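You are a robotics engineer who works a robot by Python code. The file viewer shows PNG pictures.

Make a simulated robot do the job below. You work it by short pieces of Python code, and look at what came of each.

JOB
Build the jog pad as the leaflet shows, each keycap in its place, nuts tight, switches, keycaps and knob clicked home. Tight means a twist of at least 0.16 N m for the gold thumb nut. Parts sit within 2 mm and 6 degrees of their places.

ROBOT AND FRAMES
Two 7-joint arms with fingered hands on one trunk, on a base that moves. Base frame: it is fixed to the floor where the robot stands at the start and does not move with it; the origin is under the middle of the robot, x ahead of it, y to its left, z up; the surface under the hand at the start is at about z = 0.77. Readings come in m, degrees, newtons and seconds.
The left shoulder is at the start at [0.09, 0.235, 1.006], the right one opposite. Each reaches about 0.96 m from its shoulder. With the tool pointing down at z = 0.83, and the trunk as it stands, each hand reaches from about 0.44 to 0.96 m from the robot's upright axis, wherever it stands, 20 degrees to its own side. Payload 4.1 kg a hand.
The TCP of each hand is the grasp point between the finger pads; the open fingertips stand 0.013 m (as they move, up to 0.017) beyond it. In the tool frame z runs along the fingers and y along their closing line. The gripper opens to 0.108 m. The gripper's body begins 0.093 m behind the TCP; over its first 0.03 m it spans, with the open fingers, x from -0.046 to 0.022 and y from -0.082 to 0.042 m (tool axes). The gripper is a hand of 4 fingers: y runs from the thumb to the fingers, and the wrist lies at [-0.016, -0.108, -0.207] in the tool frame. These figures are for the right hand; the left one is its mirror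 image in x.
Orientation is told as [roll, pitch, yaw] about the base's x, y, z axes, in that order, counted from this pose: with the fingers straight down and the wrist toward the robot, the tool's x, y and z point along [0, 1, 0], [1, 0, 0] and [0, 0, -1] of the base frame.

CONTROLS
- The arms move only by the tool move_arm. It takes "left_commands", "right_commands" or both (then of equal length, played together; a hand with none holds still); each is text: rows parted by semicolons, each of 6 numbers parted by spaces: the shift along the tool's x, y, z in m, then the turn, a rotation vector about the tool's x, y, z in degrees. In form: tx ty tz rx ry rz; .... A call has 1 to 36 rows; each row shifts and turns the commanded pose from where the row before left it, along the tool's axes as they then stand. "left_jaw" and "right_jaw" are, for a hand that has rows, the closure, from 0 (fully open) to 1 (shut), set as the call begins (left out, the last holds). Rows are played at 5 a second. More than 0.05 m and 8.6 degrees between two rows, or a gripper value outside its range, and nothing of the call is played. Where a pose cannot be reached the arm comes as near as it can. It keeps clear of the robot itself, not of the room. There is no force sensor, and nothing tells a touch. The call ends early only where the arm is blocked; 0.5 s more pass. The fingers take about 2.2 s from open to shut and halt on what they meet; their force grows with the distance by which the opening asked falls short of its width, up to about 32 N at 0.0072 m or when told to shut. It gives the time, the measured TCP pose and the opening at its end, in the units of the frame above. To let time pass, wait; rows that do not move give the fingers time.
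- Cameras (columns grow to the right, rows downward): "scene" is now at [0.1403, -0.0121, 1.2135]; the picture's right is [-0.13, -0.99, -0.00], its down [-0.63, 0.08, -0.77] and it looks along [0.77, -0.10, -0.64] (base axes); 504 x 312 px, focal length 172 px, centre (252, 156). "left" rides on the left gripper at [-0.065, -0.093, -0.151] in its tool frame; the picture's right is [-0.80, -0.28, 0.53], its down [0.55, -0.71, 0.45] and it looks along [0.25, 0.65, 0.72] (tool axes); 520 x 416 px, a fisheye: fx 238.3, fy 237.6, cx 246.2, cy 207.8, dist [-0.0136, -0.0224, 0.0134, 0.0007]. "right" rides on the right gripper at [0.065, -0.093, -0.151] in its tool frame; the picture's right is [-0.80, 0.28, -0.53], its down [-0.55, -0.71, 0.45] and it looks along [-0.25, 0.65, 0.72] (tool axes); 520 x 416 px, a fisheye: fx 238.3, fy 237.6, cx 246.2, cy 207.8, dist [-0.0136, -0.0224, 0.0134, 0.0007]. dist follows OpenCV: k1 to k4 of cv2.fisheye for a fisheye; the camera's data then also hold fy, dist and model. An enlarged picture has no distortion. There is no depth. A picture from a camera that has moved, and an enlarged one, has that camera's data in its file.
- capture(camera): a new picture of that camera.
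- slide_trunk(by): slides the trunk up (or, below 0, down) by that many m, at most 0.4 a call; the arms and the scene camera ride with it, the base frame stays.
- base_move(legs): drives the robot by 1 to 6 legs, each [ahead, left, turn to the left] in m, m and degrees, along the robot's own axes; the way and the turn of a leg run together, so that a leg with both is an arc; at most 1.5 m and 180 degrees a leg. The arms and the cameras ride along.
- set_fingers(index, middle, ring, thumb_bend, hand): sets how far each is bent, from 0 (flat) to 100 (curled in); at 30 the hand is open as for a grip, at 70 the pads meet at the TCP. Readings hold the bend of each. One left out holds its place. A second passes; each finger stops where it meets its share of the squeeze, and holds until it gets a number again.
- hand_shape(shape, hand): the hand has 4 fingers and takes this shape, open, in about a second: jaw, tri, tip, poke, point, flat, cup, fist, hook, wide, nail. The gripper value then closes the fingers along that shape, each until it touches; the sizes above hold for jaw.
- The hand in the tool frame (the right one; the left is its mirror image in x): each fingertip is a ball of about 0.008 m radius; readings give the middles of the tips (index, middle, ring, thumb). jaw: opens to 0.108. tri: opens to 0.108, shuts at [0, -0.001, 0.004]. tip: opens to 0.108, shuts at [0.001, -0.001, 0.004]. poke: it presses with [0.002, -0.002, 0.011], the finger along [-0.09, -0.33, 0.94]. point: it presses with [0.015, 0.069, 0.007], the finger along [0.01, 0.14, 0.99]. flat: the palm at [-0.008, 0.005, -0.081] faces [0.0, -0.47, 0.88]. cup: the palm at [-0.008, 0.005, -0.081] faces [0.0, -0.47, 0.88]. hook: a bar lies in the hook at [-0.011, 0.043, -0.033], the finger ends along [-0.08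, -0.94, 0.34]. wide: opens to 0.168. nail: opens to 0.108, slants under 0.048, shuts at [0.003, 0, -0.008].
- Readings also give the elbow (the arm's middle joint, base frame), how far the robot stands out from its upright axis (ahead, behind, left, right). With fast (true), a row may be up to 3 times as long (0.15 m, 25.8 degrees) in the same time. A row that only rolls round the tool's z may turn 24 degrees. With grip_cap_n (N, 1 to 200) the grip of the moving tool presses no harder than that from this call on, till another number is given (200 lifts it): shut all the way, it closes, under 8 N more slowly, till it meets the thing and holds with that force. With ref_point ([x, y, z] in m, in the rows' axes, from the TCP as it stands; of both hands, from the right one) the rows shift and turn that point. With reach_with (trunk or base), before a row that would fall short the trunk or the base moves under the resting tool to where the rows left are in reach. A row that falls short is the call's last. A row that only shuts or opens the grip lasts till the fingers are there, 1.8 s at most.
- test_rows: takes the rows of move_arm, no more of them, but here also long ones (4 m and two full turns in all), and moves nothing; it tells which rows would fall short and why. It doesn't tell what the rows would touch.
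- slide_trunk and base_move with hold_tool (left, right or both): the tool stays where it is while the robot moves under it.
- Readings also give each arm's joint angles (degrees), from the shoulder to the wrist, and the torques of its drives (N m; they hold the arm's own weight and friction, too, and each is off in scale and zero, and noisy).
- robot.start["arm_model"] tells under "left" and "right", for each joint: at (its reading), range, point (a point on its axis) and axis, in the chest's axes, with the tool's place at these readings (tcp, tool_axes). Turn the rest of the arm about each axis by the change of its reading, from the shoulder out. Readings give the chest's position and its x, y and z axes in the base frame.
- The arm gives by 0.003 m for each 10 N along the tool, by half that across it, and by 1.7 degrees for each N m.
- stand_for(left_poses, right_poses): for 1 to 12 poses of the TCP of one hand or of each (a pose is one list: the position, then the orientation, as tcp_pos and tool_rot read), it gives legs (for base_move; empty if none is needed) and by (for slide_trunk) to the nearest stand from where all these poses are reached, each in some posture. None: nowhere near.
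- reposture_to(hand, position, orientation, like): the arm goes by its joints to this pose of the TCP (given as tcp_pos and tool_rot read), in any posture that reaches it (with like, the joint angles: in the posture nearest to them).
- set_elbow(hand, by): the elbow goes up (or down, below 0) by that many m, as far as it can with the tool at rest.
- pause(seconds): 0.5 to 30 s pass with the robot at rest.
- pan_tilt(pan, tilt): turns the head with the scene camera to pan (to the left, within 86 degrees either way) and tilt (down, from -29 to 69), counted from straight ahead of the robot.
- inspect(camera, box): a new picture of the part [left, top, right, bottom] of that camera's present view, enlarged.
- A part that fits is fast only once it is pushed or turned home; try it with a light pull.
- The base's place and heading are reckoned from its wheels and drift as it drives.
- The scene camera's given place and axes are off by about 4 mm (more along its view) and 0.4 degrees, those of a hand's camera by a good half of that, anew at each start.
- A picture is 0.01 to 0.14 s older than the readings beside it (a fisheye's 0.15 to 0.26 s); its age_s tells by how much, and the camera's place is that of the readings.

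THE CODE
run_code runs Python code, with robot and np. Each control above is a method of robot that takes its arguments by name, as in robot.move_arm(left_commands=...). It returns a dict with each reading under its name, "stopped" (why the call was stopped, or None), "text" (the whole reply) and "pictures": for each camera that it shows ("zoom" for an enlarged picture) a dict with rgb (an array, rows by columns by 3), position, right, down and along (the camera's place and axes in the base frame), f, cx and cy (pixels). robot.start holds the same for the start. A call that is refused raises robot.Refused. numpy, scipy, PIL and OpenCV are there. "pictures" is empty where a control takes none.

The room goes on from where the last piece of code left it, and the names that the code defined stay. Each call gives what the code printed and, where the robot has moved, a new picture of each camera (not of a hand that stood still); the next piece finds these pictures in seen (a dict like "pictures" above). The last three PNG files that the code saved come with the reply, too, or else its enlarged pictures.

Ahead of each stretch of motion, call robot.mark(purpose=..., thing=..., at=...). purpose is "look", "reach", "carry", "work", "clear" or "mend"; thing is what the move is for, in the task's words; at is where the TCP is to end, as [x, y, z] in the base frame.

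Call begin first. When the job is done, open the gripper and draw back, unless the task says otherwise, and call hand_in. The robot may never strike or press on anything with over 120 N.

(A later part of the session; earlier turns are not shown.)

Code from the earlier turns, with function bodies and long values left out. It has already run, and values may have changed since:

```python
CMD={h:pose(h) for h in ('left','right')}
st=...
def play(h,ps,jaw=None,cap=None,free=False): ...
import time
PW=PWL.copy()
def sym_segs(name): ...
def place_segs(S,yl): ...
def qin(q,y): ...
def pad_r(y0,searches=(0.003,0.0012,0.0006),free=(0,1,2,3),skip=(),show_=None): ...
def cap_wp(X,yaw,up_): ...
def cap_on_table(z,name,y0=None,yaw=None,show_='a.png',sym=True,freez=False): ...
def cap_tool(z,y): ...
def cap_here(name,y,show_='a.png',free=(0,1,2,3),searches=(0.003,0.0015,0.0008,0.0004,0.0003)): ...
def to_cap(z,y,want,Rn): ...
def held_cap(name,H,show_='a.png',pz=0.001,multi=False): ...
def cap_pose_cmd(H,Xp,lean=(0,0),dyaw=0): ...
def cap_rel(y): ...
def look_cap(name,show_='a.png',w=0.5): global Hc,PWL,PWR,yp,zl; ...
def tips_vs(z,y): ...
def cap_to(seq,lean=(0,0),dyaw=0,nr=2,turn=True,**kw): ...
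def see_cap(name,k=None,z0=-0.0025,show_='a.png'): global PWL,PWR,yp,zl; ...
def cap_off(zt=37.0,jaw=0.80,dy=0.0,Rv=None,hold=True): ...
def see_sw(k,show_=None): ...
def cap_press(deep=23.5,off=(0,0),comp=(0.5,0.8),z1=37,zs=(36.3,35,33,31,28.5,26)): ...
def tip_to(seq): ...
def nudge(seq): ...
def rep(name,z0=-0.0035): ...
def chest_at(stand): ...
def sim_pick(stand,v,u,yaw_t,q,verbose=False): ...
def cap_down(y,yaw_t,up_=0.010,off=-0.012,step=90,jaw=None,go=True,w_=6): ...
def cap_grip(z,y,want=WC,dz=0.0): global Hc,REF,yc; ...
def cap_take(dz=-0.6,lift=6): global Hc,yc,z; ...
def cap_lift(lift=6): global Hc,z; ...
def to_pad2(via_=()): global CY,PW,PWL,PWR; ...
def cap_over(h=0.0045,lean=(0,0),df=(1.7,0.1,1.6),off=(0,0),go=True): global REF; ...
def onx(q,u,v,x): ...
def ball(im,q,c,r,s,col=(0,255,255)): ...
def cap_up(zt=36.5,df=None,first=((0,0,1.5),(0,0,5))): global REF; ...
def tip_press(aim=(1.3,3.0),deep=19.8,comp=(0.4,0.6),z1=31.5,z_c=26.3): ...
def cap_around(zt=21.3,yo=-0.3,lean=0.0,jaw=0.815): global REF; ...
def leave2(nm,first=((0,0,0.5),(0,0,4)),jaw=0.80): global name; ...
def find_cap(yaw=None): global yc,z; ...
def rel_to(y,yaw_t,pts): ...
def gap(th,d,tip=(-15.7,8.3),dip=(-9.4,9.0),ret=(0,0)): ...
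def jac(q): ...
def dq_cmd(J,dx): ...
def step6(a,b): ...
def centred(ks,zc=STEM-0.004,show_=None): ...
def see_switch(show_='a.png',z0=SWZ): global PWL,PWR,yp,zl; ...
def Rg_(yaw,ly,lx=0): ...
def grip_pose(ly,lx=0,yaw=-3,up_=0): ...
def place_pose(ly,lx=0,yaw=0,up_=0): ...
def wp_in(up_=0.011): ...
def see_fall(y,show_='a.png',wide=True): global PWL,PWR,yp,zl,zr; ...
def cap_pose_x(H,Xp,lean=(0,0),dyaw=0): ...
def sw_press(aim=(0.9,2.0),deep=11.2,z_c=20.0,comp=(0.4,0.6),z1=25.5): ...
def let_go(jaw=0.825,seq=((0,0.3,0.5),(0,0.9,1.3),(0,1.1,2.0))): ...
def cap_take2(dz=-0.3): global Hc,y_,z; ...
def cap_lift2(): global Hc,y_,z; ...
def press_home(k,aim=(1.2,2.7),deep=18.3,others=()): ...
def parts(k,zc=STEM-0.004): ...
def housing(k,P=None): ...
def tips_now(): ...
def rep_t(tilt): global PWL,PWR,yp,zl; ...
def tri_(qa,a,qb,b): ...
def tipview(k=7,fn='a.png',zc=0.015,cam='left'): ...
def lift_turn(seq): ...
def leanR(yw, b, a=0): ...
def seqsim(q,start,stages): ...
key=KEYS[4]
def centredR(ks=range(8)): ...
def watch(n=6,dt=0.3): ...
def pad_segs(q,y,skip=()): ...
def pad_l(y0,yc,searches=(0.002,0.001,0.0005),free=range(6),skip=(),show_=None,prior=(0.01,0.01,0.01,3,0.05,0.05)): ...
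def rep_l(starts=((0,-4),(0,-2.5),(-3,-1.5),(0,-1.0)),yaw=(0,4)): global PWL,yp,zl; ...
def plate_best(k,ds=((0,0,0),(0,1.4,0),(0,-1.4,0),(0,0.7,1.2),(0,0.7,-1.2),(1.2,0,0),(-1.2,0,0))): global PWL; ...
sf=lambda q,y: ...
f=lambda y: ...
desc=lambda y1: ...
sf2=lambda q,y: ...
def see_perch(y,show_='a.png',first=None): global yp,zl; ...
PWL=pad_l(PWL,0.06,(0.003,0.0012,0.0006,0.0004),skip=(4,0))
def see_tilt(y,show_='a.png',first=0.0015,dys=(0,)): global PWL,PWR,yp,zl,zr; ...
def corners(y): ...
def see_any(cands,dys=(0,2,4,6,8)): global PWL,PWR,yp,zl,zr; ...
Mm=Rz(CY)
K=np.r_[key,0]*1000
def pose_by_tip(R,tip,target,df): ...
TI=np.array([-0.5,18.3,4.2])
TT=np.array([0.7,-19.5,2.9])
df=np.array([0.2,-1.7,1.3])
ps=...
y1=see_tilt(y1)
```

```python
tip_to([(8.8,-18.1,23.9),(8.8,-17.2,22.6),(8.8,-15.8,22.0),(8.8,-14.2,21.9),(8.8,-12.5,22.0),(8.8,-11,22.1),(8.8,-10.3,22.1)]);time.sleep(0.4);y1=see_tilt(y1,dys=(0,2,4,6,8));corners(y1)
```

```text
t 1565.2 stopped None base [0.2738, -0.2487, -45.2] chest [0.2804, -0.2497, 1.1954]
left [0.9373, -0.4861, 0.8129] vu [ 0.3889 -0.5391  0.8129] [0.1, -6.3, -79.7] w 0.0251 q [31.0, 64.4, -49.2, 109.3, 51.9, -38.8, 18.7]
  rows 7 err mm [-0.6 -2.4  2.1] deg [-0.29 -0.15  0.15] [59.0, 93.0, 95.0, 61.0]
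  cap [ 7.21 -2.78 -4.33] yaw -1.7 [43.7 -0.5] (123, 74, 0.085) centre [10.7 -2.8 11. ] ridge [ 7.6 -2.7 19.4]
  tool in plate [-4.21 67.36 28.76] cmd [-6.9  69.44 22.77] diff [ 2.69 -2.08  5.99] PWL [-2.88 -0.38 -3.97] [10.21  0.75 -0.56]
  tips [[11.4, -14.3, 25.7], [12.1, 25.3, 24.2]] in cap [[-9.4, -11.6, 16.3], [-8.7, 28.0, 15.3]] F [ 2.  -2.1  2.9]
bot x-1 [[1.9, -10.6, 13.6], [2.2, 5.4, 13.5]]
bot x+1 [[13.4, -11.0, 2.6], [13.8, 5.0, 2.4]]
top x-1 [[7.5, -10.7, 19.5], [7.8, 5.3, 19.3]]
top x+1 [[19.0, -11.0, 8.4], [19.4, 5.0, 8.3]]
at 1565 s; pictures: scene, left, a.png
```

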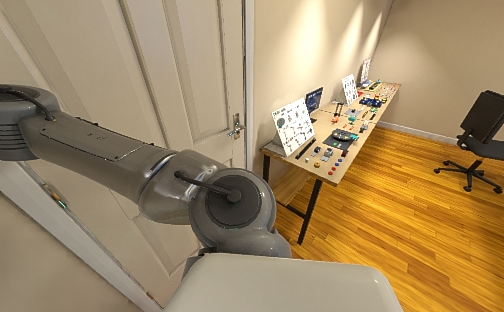

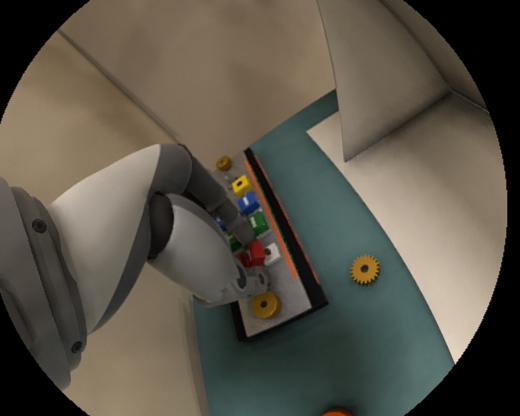

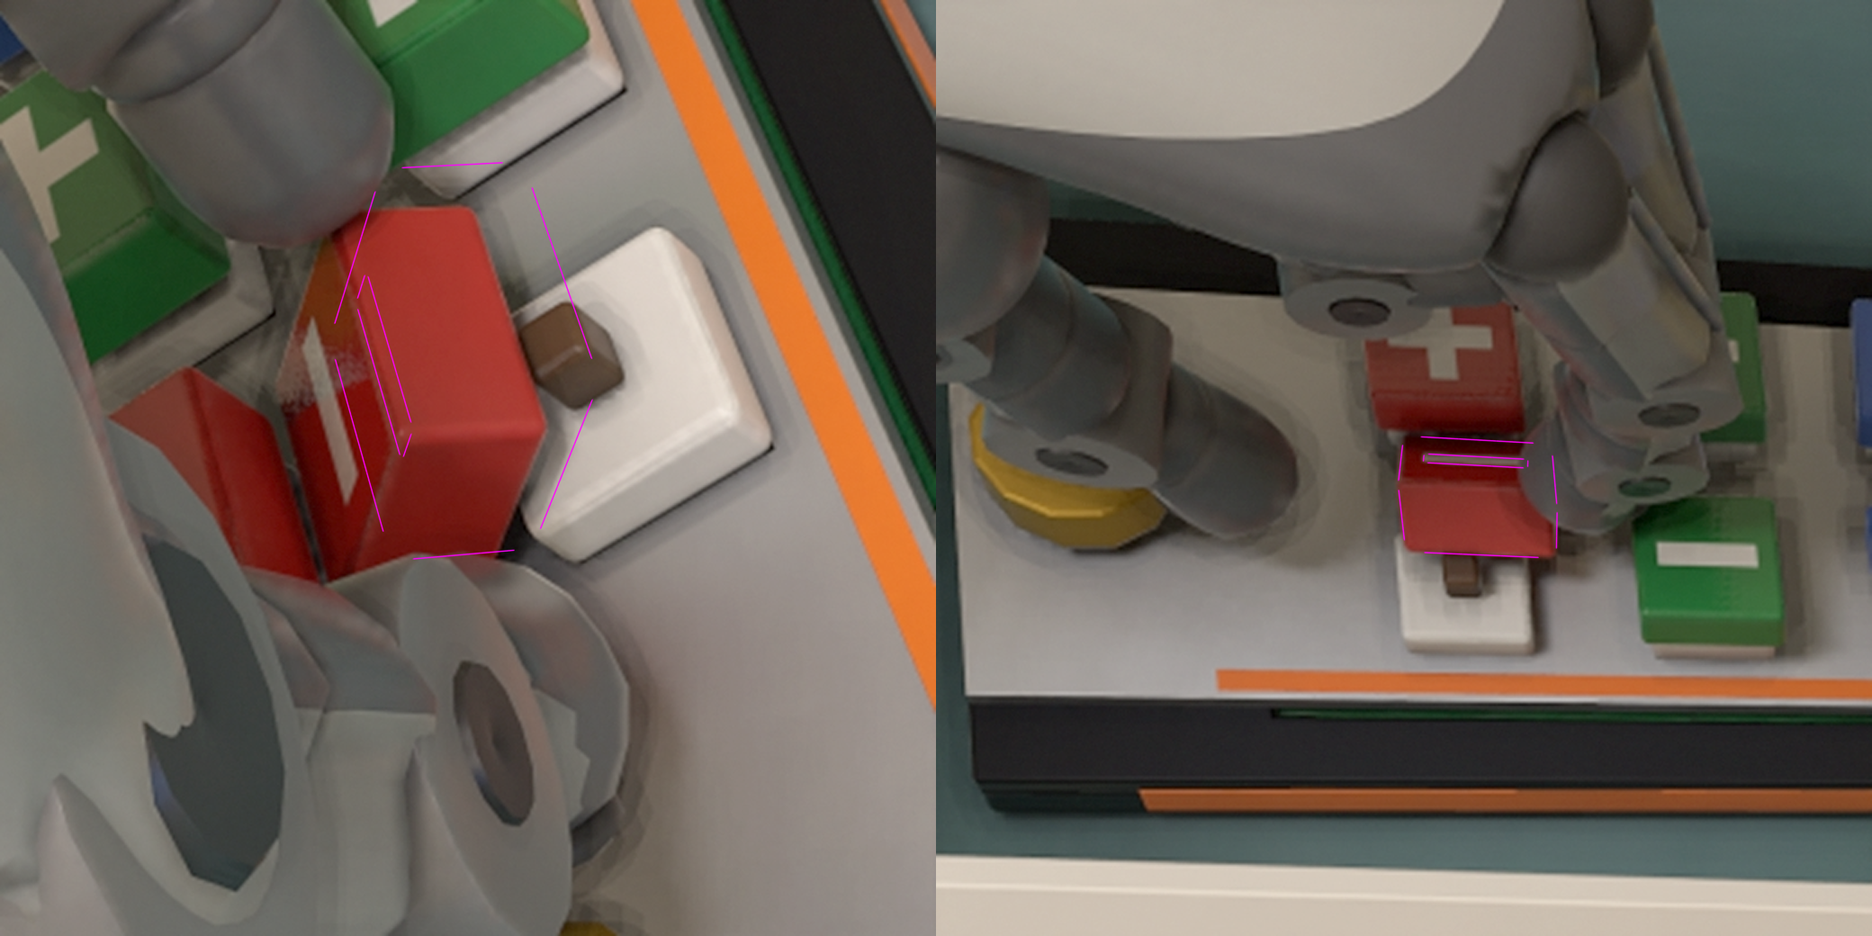

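```python
TI=np.array([0,18.0,3.9]);TT=np.array([1.2,-18.5,2.8]);df=np.array([0.4,-1.3,1.3])
ps=[pose_by_tip(Rg_(-90,l,0),TI,t,df) for l,t in ((6.5,(8.6,-15,23.8)),(8.5,(8.6,-18,25.3)),(13,(8.6,-18.9,25.6)),(18,(8.6,-19,25.5)),(22,(8.6,-19,25)),(23,(8.6,-18.9,24.3)))]
for p,R in ps:
    tp=Mm.T@(p-PW[:3])*1000+df-K;Rp=Mm.T@R;print(np.round(tp+Rp@TI,1),np.round(tp+Rp@TT,1))
play('left',ps);time.sleep(0.4);y1[:3]=[key[0]+0.0077,key[1]-0.003,0.0064];y1=see_tilt(y1);corners(y1);print(st['left_fingertips'])
```

```text
[  8.6 -15.   23.8] [ 9.8 21.4 20.8]
[  8.6 -18.   25.3] [ 9.8 18.3 21. ]
[  8.6 -18.9  25.6] [ 9.8 16.9 18.5]
[  8.6 -19.   25.5] [ 9.8 16.1 15.4]
[  8.6 -19.   25. ] [ 9.8 15.4 12.7]
[  8.6 -18.9  24.3] [ 9.8 15.3 11.4]
t 1566.9 stopped None base [0.2738, -0.2487, -45.2] chest [0.2804, -0.2491, 1.1954]
left [0.9396, -0.4933, 0.8094] vu [ 0.3903 -0.5466  0.8094] [0.0, -22.6, -79.9] w 0.0242 q [19.6, 61.1, -41.9, 107.6, 42.7, -21.2, 17.4]
  rows 6 err mm [ 0.1 -0.8  1.6] deg [-0.21 -0.04 -0.06] [62.0, 93.0, 95.0, 62.0]
  cap [ 6.78 -2.39 -3.52] yaw 0.8 [44.3 -1.1] (104, 78, 0.057) centre [10.3 -2.5 11.8] ridge [ 7.3 -2.6 20.2]
  tool in plate [-4.41 62.89 25.82] cmd [-6.8  60.53 19.75] diff [2.39 2.36 6.07] PWL [-3.12 -3.08 -3.92] [ 9.95  0.29 -1.28]
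  tips [[9.3, -15.3, 29.2], [11.9, 18.9, 16.6]] in cap [[-13.0, -12.5, 17.0], [-2.0, 21.5, 9.2]] F [ 0.  -0.8  0.6]
bot x-1 [[1.6, -10.5, 14.3], [1.7, 5.5, 14.6]]
bot x+1 [[13.1, -10.3, 3.1], [13.2, 5.7, 3.4]]
top x-1 [[7.3, -10.6, 20.0], [7.4, 5.4, 20.4]]
top x+1 [[18.7, -10.5, 8.9], [18.8, 5.5, 9.2]]
[[-0.0014, 0.0182, 0.0034], [0.0103, -0.0039, -0.0512], [0.0261, -0.0075, -0.0598], [0.0013, -0.0183, 0.0028]]
at 1567 s; pictures: scene, left, a.png
```

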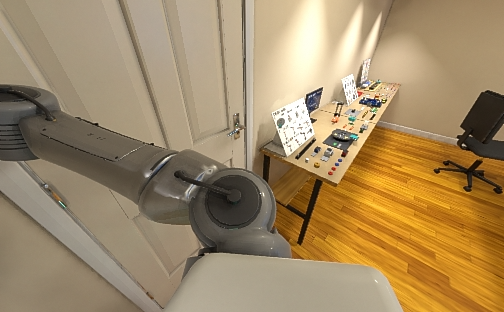

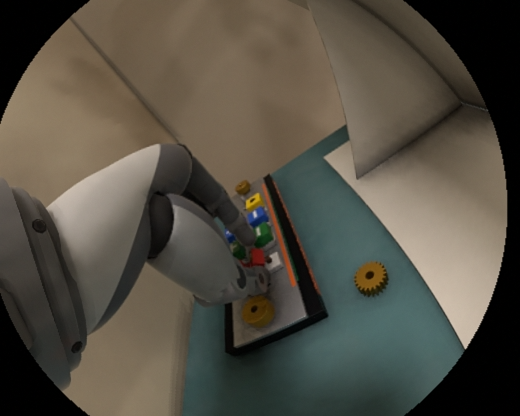

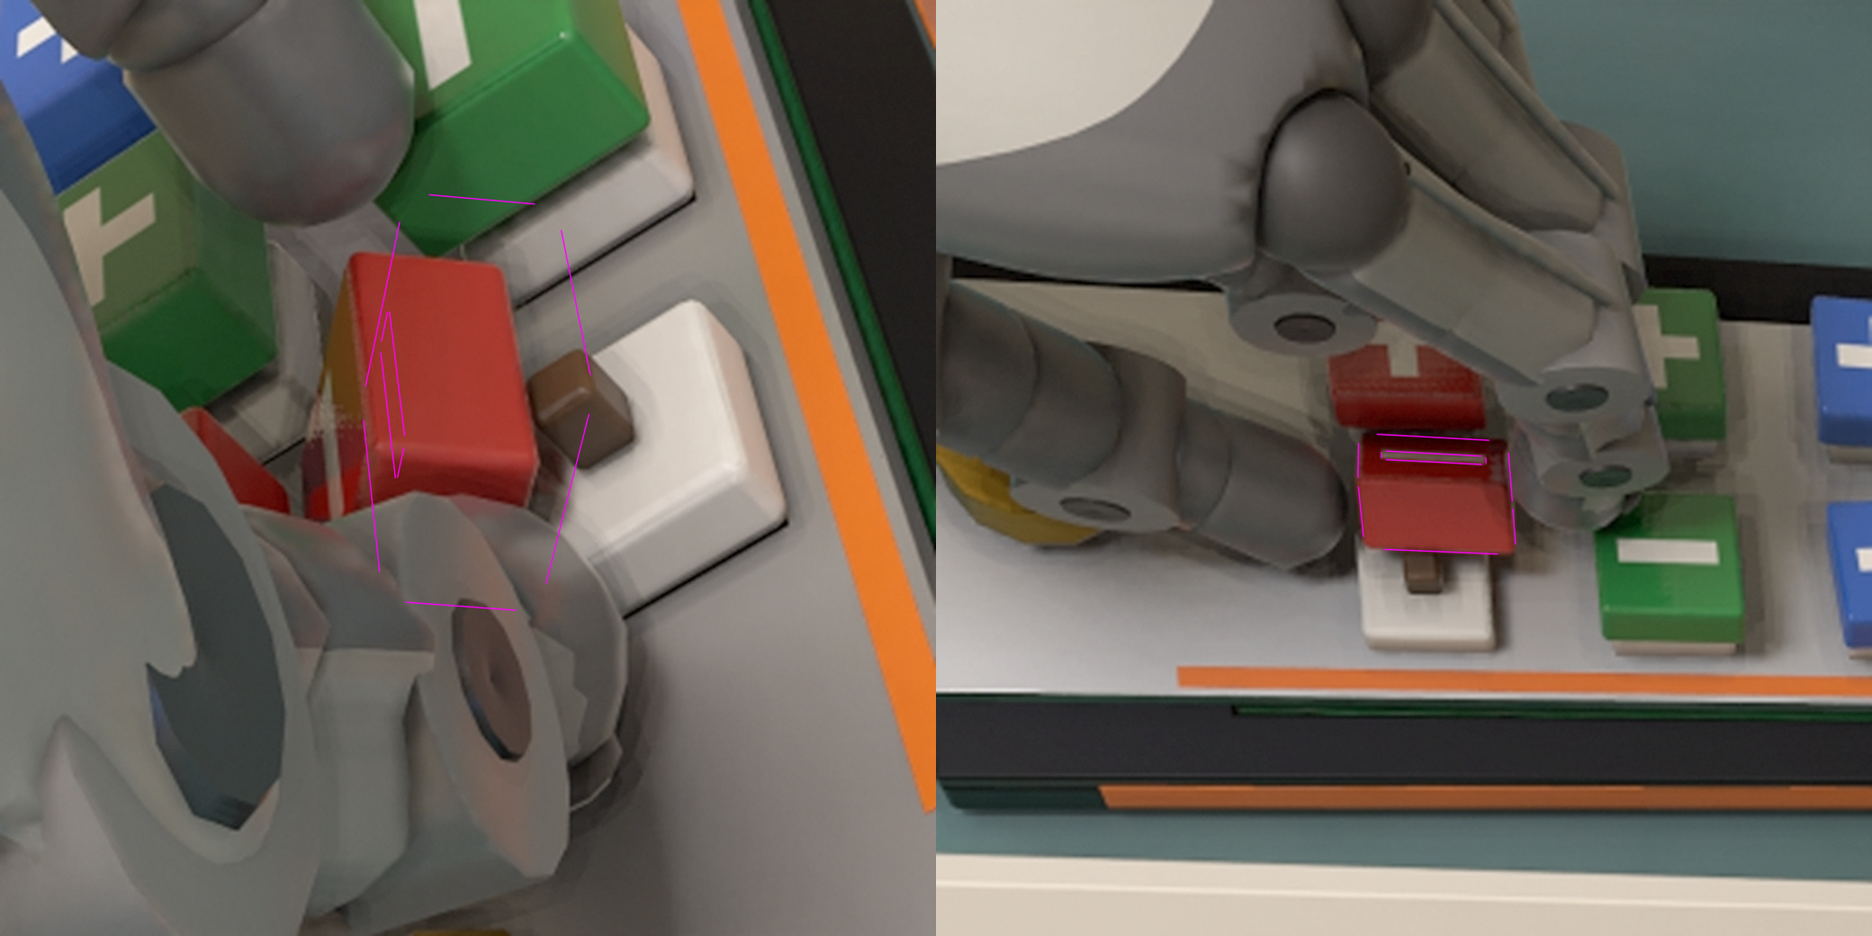

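```python
def resetP(d=(-0.3,0.8,-1.6)):
    global PWL
    PWL=np.r_[PW[:3]+Mm@np.array(d)/1000,10.27,0,0]
resetP();y1[:3]=[key[0]+0.0077,key[1]-0.003,0.0064];y1=see_tilt(y1);corners(y1)
```

```text
  cap [ 7.67 -2.37 -5.34] yaw 0.1 [43.8 -0.9] (156, 134, 0.055) centre [11.1 -2.5 10. ] ridge [ 8.1 -2.5 18.4]
  tool in plate [-7.08 58.48 22.06] cmd [-6.8  60.53 19.75] diff [-0.28 -2.05  2.31] PWL [ 0.03  1.77 -1.14] [10.27 -0.03 -0.4 ]
  tips [[6.5, -19.7, 25.8], [9.2, 14.4, 12.6]] in cap [[-14.3, -17.1, 13.5], [-3.2, 16.9, 5.3]] F [ 0.  -0.8  0.6]
bot x-1 [[2.4, -10.4, 12.4], [2.6, 5.6, 12.6]]
bot x+1 [[14.0, -10.4, 1.4], [14.2, 5.6, 1.6]]
top x-1 [[8.1, -10.5, 18.3], [8.2, 5.5, 18.5]]
top x+1 [[19.6, -10.5, 7.2], [19.8, 5.5, 7.4]]
at 1567 s; pictures: a.png
```

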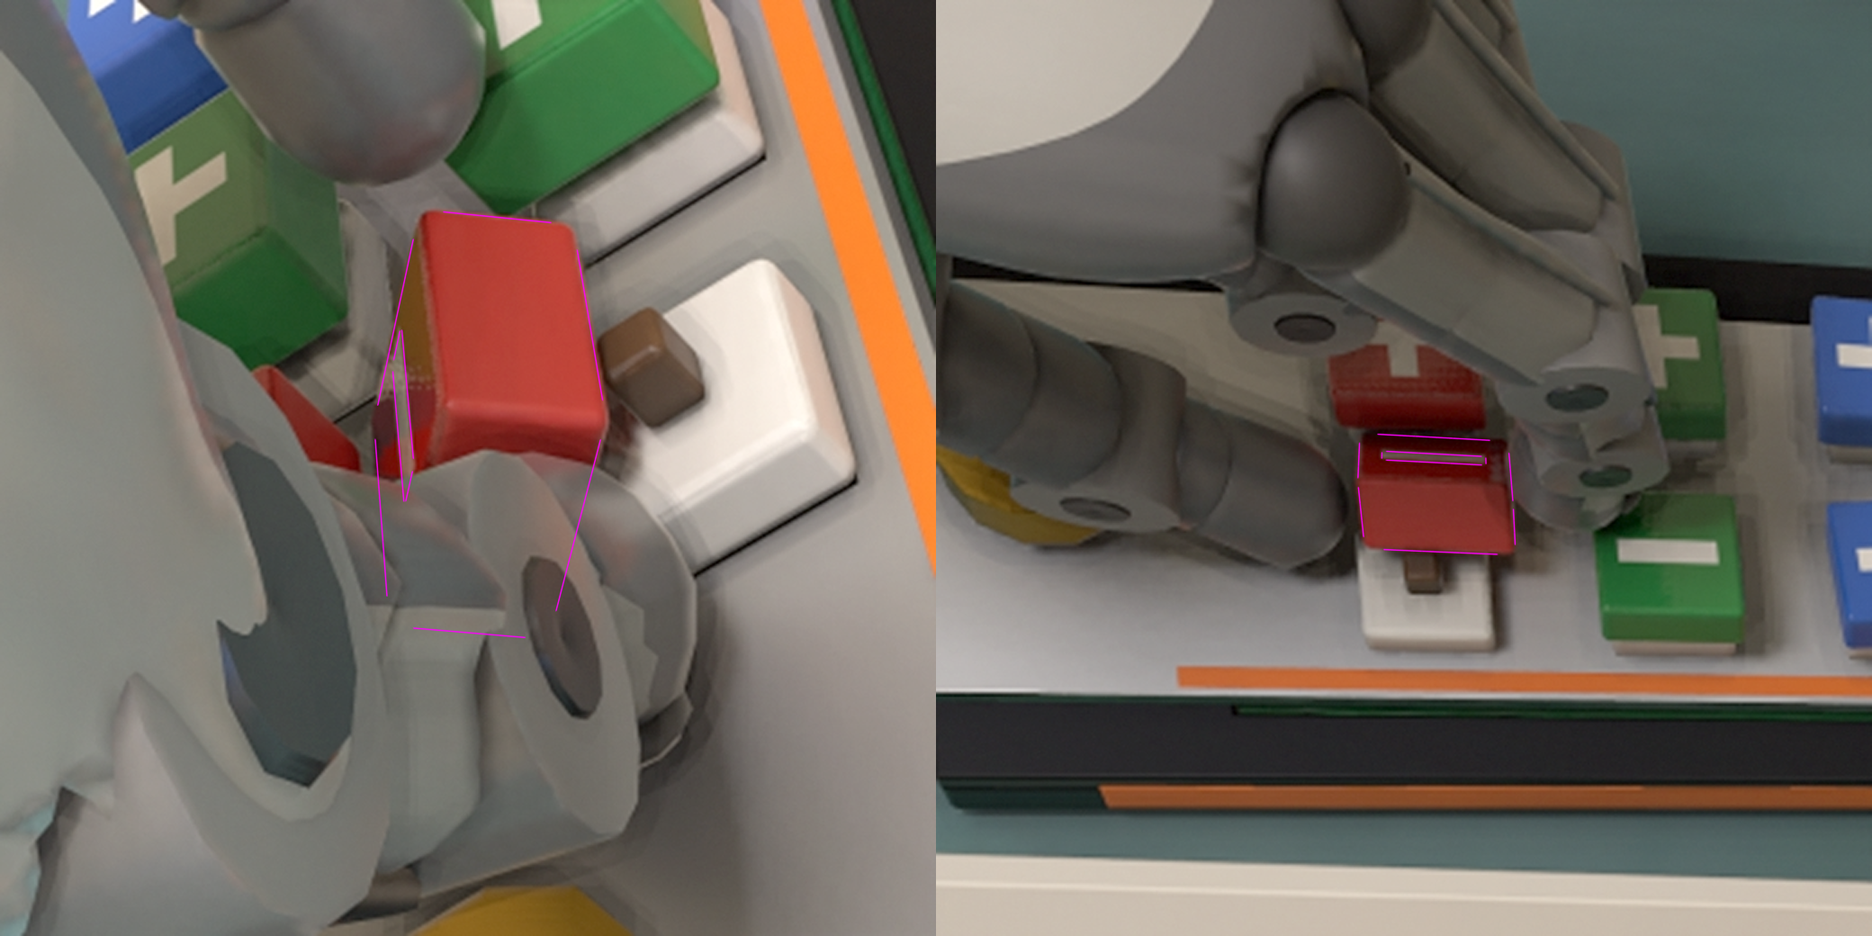

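```python
nudge([(0.8,1.2,-0.1),(1.3,2.4,-0.4),(1.3,2.6,-0.5)]);time.sleep(0.4);y1=see_tilt(y1);corners(y1);print(st['left_fingertips'])
```

```text
t 1567.5 stopped None base [0.2738, -0.2487, -45.2] chest [0.2801, -0.2498, 1.195]
left [0.9404, -0.4924, 0.8089] vu [ 0.3912 -0.5458  0.8089] [0.0, -22.7, -79.9] w 0.0209 q [19.5, 61.4, -42.0, 107.6, 43.0, -20.8, 17.2]
  rows 3 err mm [ 0.  -2.7  1.6] deg [-0.31 -0.06 -0.06] [59.0, 93.0, 95.0, 61.0]
  cap [ 7.53 -2.49 -5.21] yaw -0.1 [43.8 -0.4] (162, 137, 0.079) centre [11.  -2.5 10.1] ridge [ 8.  -2.5 18.5]
  tool in plate [-6.25 59.97 21.8 ] cmd [-5.5  63.13 19.25] diff [-0.75 -3.16  2.55] PWL [-0.79  0.56 -0.9 ] [10.26  0.23 -0.12]
  tips [[8.9, -20.5, 25.2], [10.1, 15.8, 12.2]] in cap [[-11.9, -17.9, 14.6], [-2.1, 18.3, 5.8]] F [ 0.5 -1.9  0.8]
bot x-1 [[2.3, -10.5, 12.6], [2.4, 5.5, 12.7]]
bot x+1 [[13.9, -10.5, 1.6], [14.0, 5.5, 1.6]]
top x-1 [[7.9, -10.5, 18.5], [8.0, 5.5, 18.6]]
top x+1 [[19.5, -10.6, 7.4], [19.6, 5.4, 7.5]]
[[0.0002, 0.0202, 0.0047], [0.0103, -0.0039, -0.0512], [0.0261, -0.0075, -0.0598], [0.0013, -0.0183, 0.0028]]
at 1568 s; pictures: scene, a.png
```

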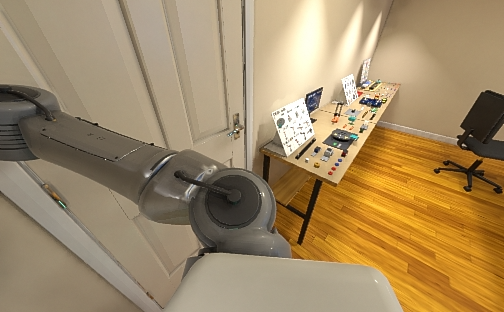

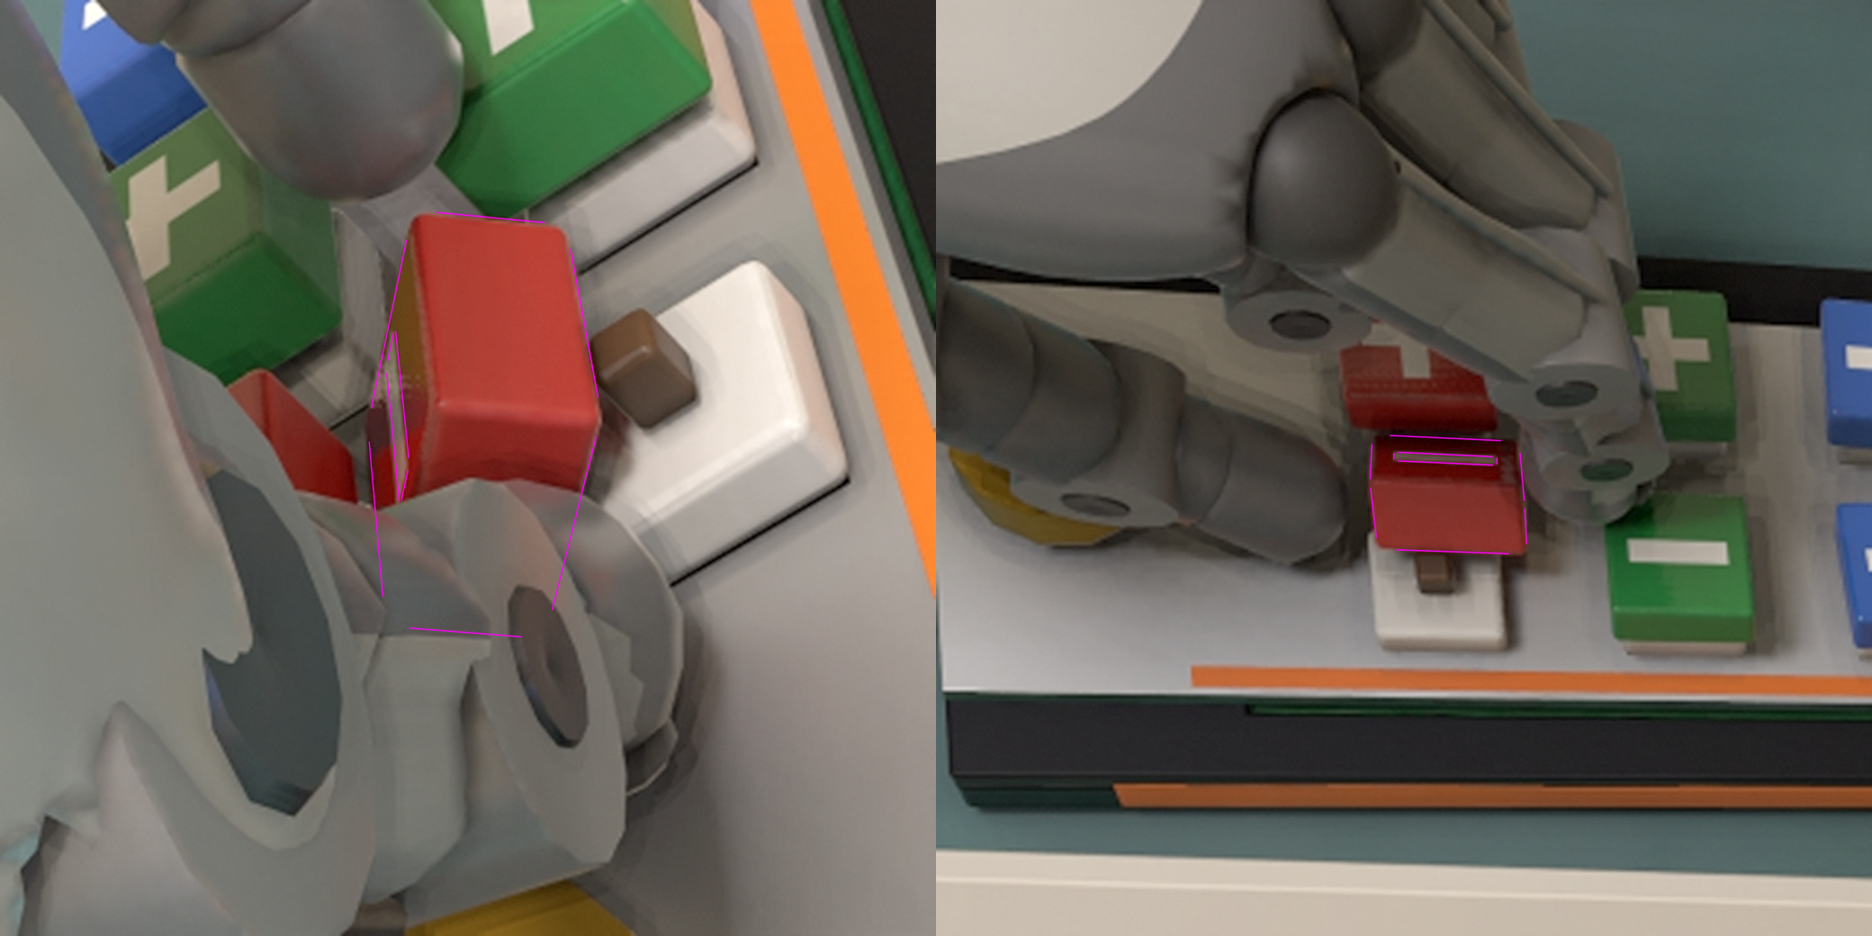

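```python
p0,R0=CMD['left'];play('left',[(p0+Mm@np.array([0.2,0.6,0.1])/1000,R0)]*5,jaw=1.0,cap=4);time.sleep(0.4);resetP((-0.5,0.8,-1.0));y1=see_tilt(y1,dys=(-1.5,0,1.5));corners(y1);print(st['left_fingertips'])
```

```text
t 1569.2 stopped None base [0.2738, -0.2487, -45.2] chest [0.2802, -0.2499, 1.195]
left [0.9407, -0.4903, 0.8098] vu [ 0.3917 -0.5437  0.8098] [0.1, -22.8, -80.0] w 0.009 q [19.3, 61.5, -41.9, 107.7, 42.9, -20.7, 17.3]
  rows 5 err mm [ 0.2 -1.3  2.4] deg [-0.39 -0.16 -0.12] [63.0, 97.0, 99.0, 66.0]
  cap [ 7.78 -2.47 -5.65] yaw -1.7 [42.9  0.5] (122, 85, 0.079) centre [11.2 -2.4  9.7] ridge [ 8.1 -2.2 18.1]
  tool in plate [-5.18 61.   22.73] cmd [-5.3  63.73 19.35] diff [ 0.12 -2.73  3.38] PWL [-0.47  2.23 -2.03] [10.32  0.13 -0.04]
  tips [[9.8, -15.2, 24.1], [9.1, 11.7, 15.6]] in cap [[-10.5, -13.1, 14.5], [-5.8, 14.0, 8.0]] F [-0.2 -3.   3.9]
bot x-1 [[2.5, -10.3, 12.3], [2.6, 5.7, 12.0]]
bot x+1 [[14.2, -10.6, 1.4], [14.3, 5.4, 1.1]]
top x-1 [[8.0, -10.2, 18.2], [8.1, 5.8, 17.9]]
top x+1 [[19.7, -10.6, 7.4], [19.8, 5.4, 7.0]]
[[0.0, 0.0155, 0.005], [0.0088, -0.0045, -0.058], [0.0271, -0.0075, -0.0657], [-0.0008, -0.0126, 0.0025]]
at 1569 s; pictures: scene, left, a.png
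```

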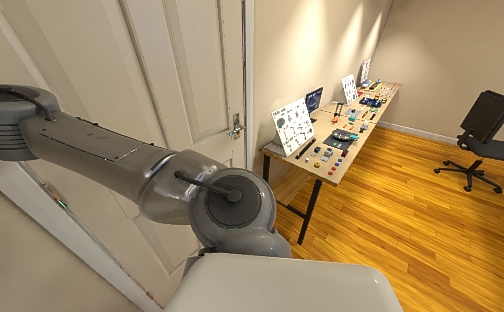

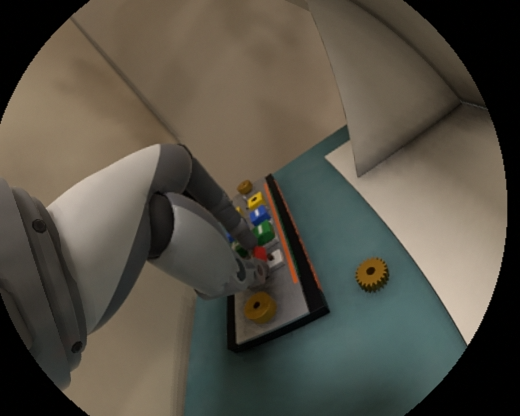

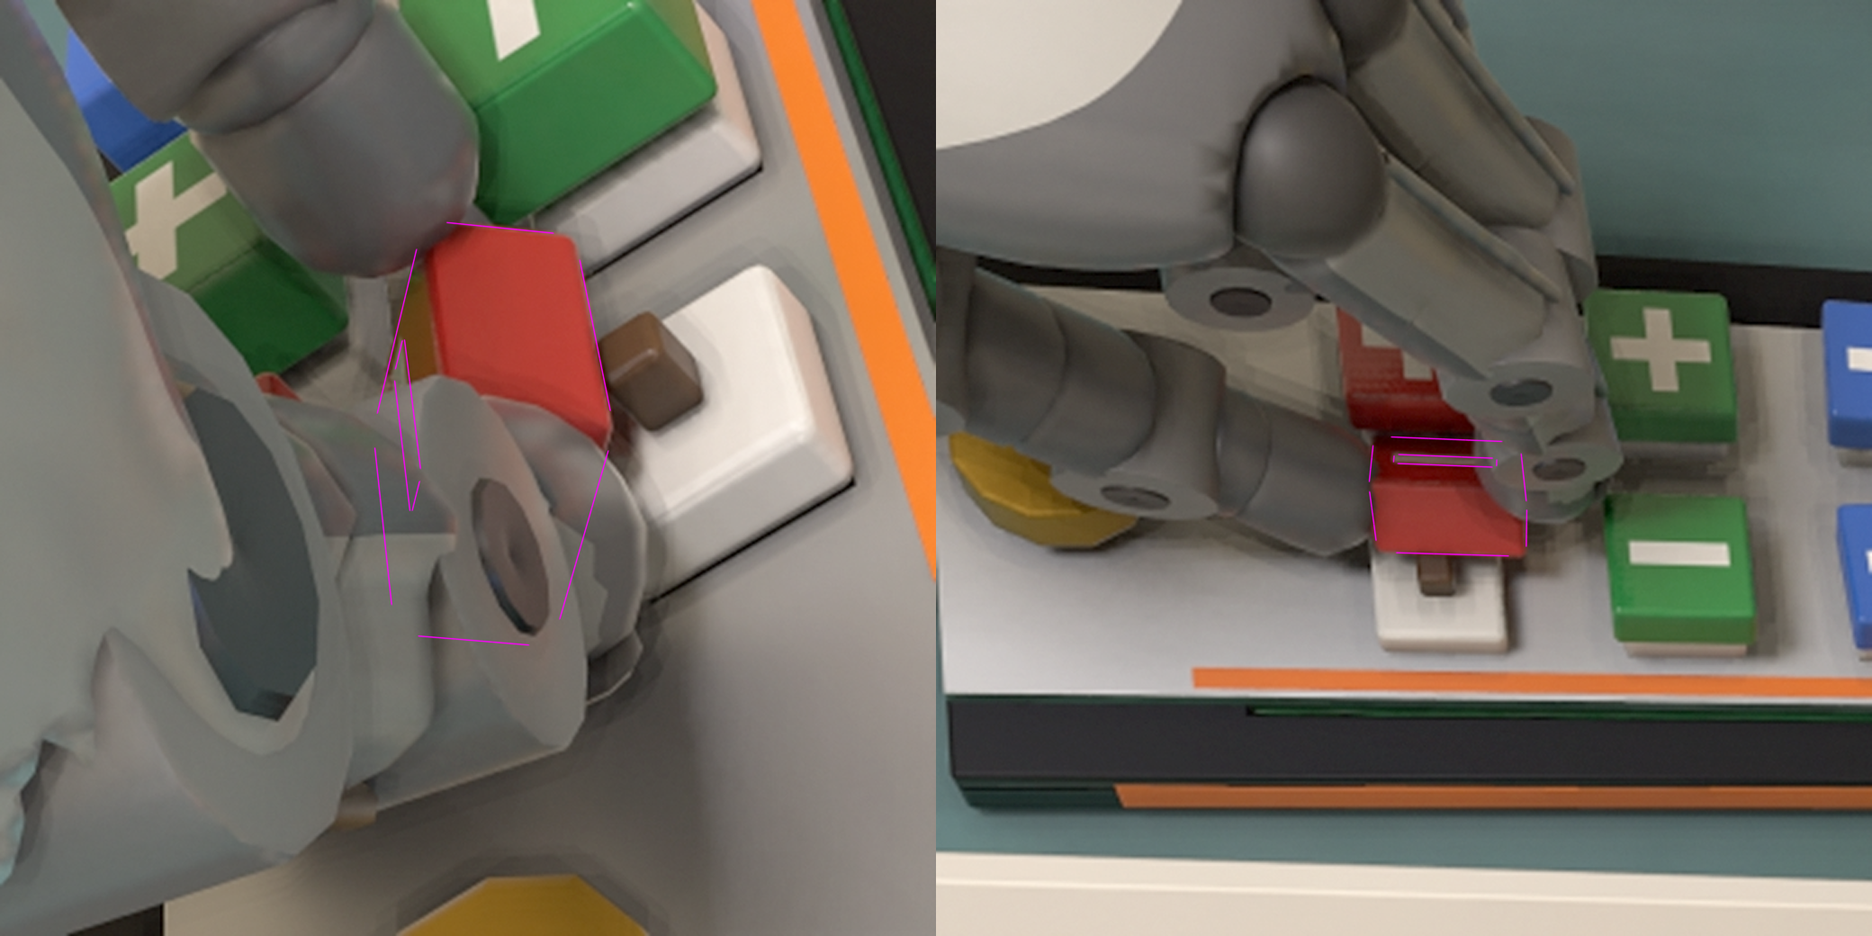

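```python
nudge([(0,0.4,1.3),(0,1.8,2.2),(0,3.8,2.5),(0,6,2.6),(0,8,2.6)]);time.sleep(0.4);resetP((-0.5,1.0,-1.5));y1=see_tilt(y1,dys=(0,2,4,6,8,10));corners(y1);print(st['left_fingertips'])
```

```text
t 1570.6 stopped None base [0.2738, -0.2487, -45.2] chest [0.2803, -0.2503, 1.195]
left [0.939, -0.4835, 0.8131] vu [ 0.391  -0.5368  0.8131] [0.1, -22.8, -80.0] w 0.006 q [18.3, 62.6, -41.3, 108.9, 42.9, -20.5, 17.6]
  rows 5 err mm [-0.  -2.3  3.1] deg [-0.39 -0.16 -0.12] [64.0, 98.0, 100.0, 67.0]
  cap [ 7.05 -0.67 -4.83] yaw -11.5 [42.2  0.3] (81, 66, 0.039) centre [10.4 -0.6 10.6] ridge [ 7.2  0.6 18.9]
  tool in plate [-5.06 68.1  25.79] cmd [-5.3  71.73 21.95] diff [ 0.24 -3.63  3.84] PWL [-0.37  1.79 -1.22] [10.33  0.13 -0.11]
  tips [[8.5, -4.9, 26.0], [8.8, 15.4, 20.5]] in cap [[-11.0, -6.0, 15.1], [-10.2, 14.7, 11.3]] F [-0.5 -4.4  2.1]
bot x-1 [[0.9, -7.4, 13.7], [2.6, 8.4, 12.0]]
bot x+1 [[12.7, -9.8, 3.1], [14.4, 6.0, 1.4]]
top x-1 [[6.4, -7.3, 19.7], [8.1, 8.5, 18.0]]
top x+1 [[18.1, -9.7, 9.1], [19.8, 6.1, 7.4]]
[[-0.0014, 0.0121, 0.0048], [0.0089, -0.0041, -0.0598], [0.0268, -0.0063, -0.0667], [-0.0012, -0.0088, 0.0021]]
at 1571 s; pictures: scene, left, a.png
```

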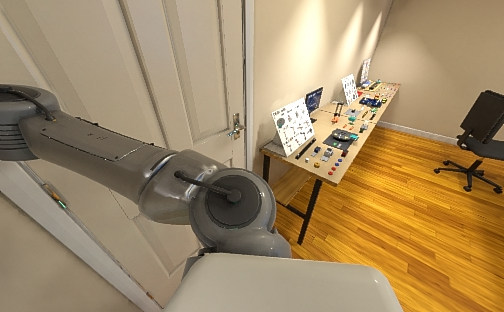

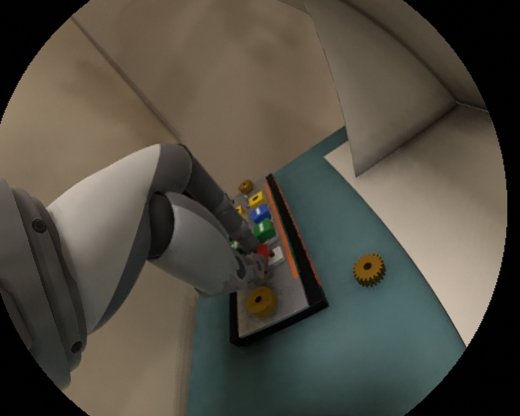

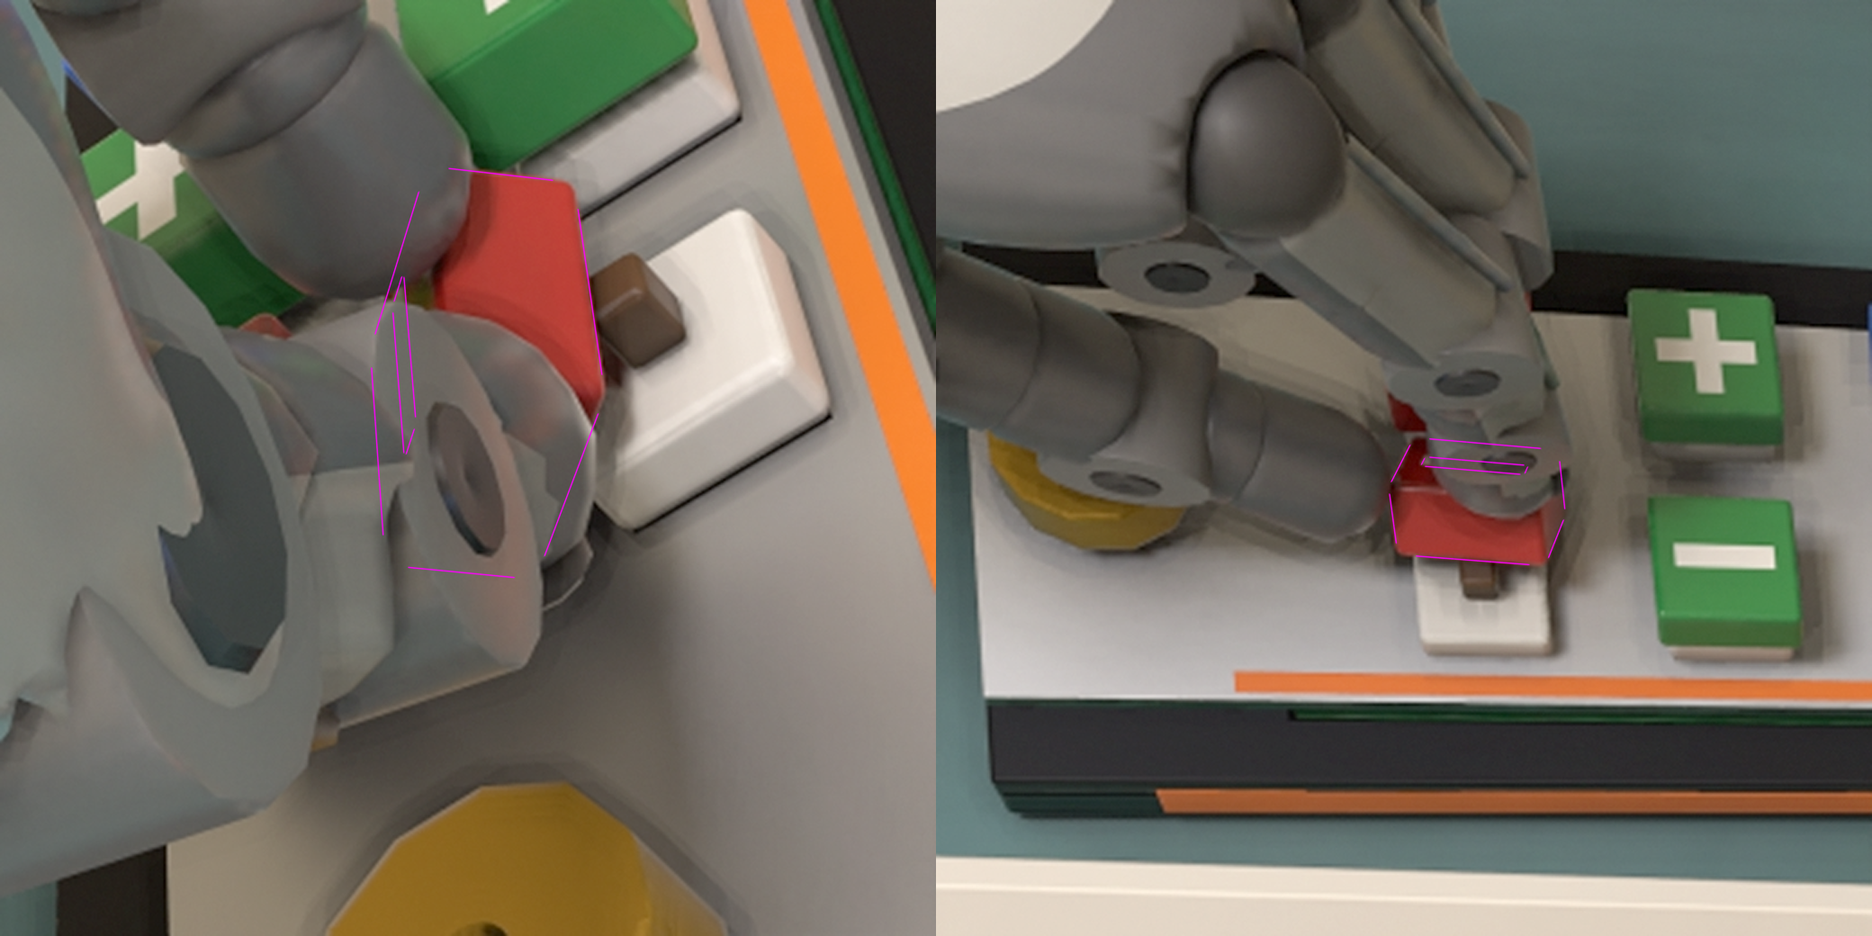

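```python
nudge([(0,0.3,2.2),(0,0.3,5),(0,-0.5,7)])
TI=np.array([-0.3,18.0,3.9]);TT=np.array([1.2,-18.5,2.8]);df=np.array([0.3,-1.3,1.4])
p0,R0=CMD['left'];Rq=Rg_(-90,24,0);pg,_=pose_by_tip(Rq,TI,(8.2,-17,28.5),df)
ps=[(p0+(pg-p0)*np.array([a,a,b]),Rq) for a,b in ((0.1,0),(0.5,0.15),(0.9,0.6),(1,1))]
for p,R in ps:
    tp=Mm.T@(p-PW[:3])*1000+df-K;Rp=Mm.T@R;print(np.round(tp+Rp@TI,1),np.round(tp+Rp@TT,1))
play('left',ps,jaw=0.79,cap=5);time.sleep(0.4);resetP((-0.4,0.8,-1.7));ya=y1.copy();yb=np.r_[key[0]+0.0077,key[1]-0.002,0.0064,0,44,0];y1=see_any([ya,yb],dys=(-1,0,1,2));corners(y1);print(st['left_fingertips'])
```

```text
t 1571.7 stopped None base [0.2738, -0.2487, -45.2] chest [0.2805, -0.2498, 1.195]
left [0.9394, -0.4818, 0.817] vu [ 0.3916 -0.5351  0.817 ] [0.1, -22.5, -79.8] w 0.0054 q [18.5, 63.1, -41.1, 109.6, 43.1, -21.2, 18.0]
  rows 3 err mm [ 0.3 -0.1  0. ] deg [-0.09 -0.11  0.08] [70.0, 98.0, 99.0, 67.0]
[ 9.5 -9.  33.9] [11.  24.9 20.5]
[  8.9 -12.6  33.1] [10.4 21.4 19.7]
[  8.3 -16.1  30.7] [ 9.8 17.8 17.2]
[  8.2 -17.   28.5] [ 9.7 17.  15.1]
t 1573.0 stopped None base [0.2738, -0.2487, -45.2] chest [0.2797, -0.2485, 1.1952]
left [0.9393, -0.4922, 0.8118] vu [ 0.3901 -0.5454  0.8118] [-0.1, -23.3, -79.7] w 0.0215 q [19.1, 61.4, -41.5, 108.1, 42.7, -20.7, 17.6]
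  rows 4 err mm [ 0.1 -1.6  0.2] deg [-0.01  0.09  0.1 ] [61.0, 93.0, 95.0, 62.0]
  cap [ 7.71 -0.69 -6.46] yaw 3.1 [41.3  5. ] (115, 56, 0.166) centre [11.  -0.3  9. ] ridge [ 7.7 -0.2 17.3]
  tool in plate [-6.82 60.51 25.11] cmd [-6.8  62.37 23.56] diff [-0.02 -1.87  1.55] PWL [ 0.63  1.4  -2.88] [10.35  0.12 -0.08]
  tips [[7.6, -18.3, 29.3], [8.7, 19.0, 14.2]] in cap [[-16.8, -18.5, 16.4], [-4.4, 19.2, 9.1]] F [0.6 1.2 1.6]
bot x-1 [[3.0, -8.9, 11.5], [1.6, 7.0, 10.9]]
bot x+1 [[15.0, -8.3, 0.9], [13.6, 7.7, 0.3]]
top x-1 [[8.4, -8.2, 17.6], [7.0, 7.7, 17.0]]
top x+1 [[20.3, -7.5, 7.0], [18.9, 8.4, 6.3]]
[[-0.0006, 0.019, 0.0035], [0.0085, -0.0037, -0.0515], [0.0272, -0.0085, -0.0598], [0.0005, -0.0213, 0.0028]]
at 1573 s; pictures: scene, left, a.png
```

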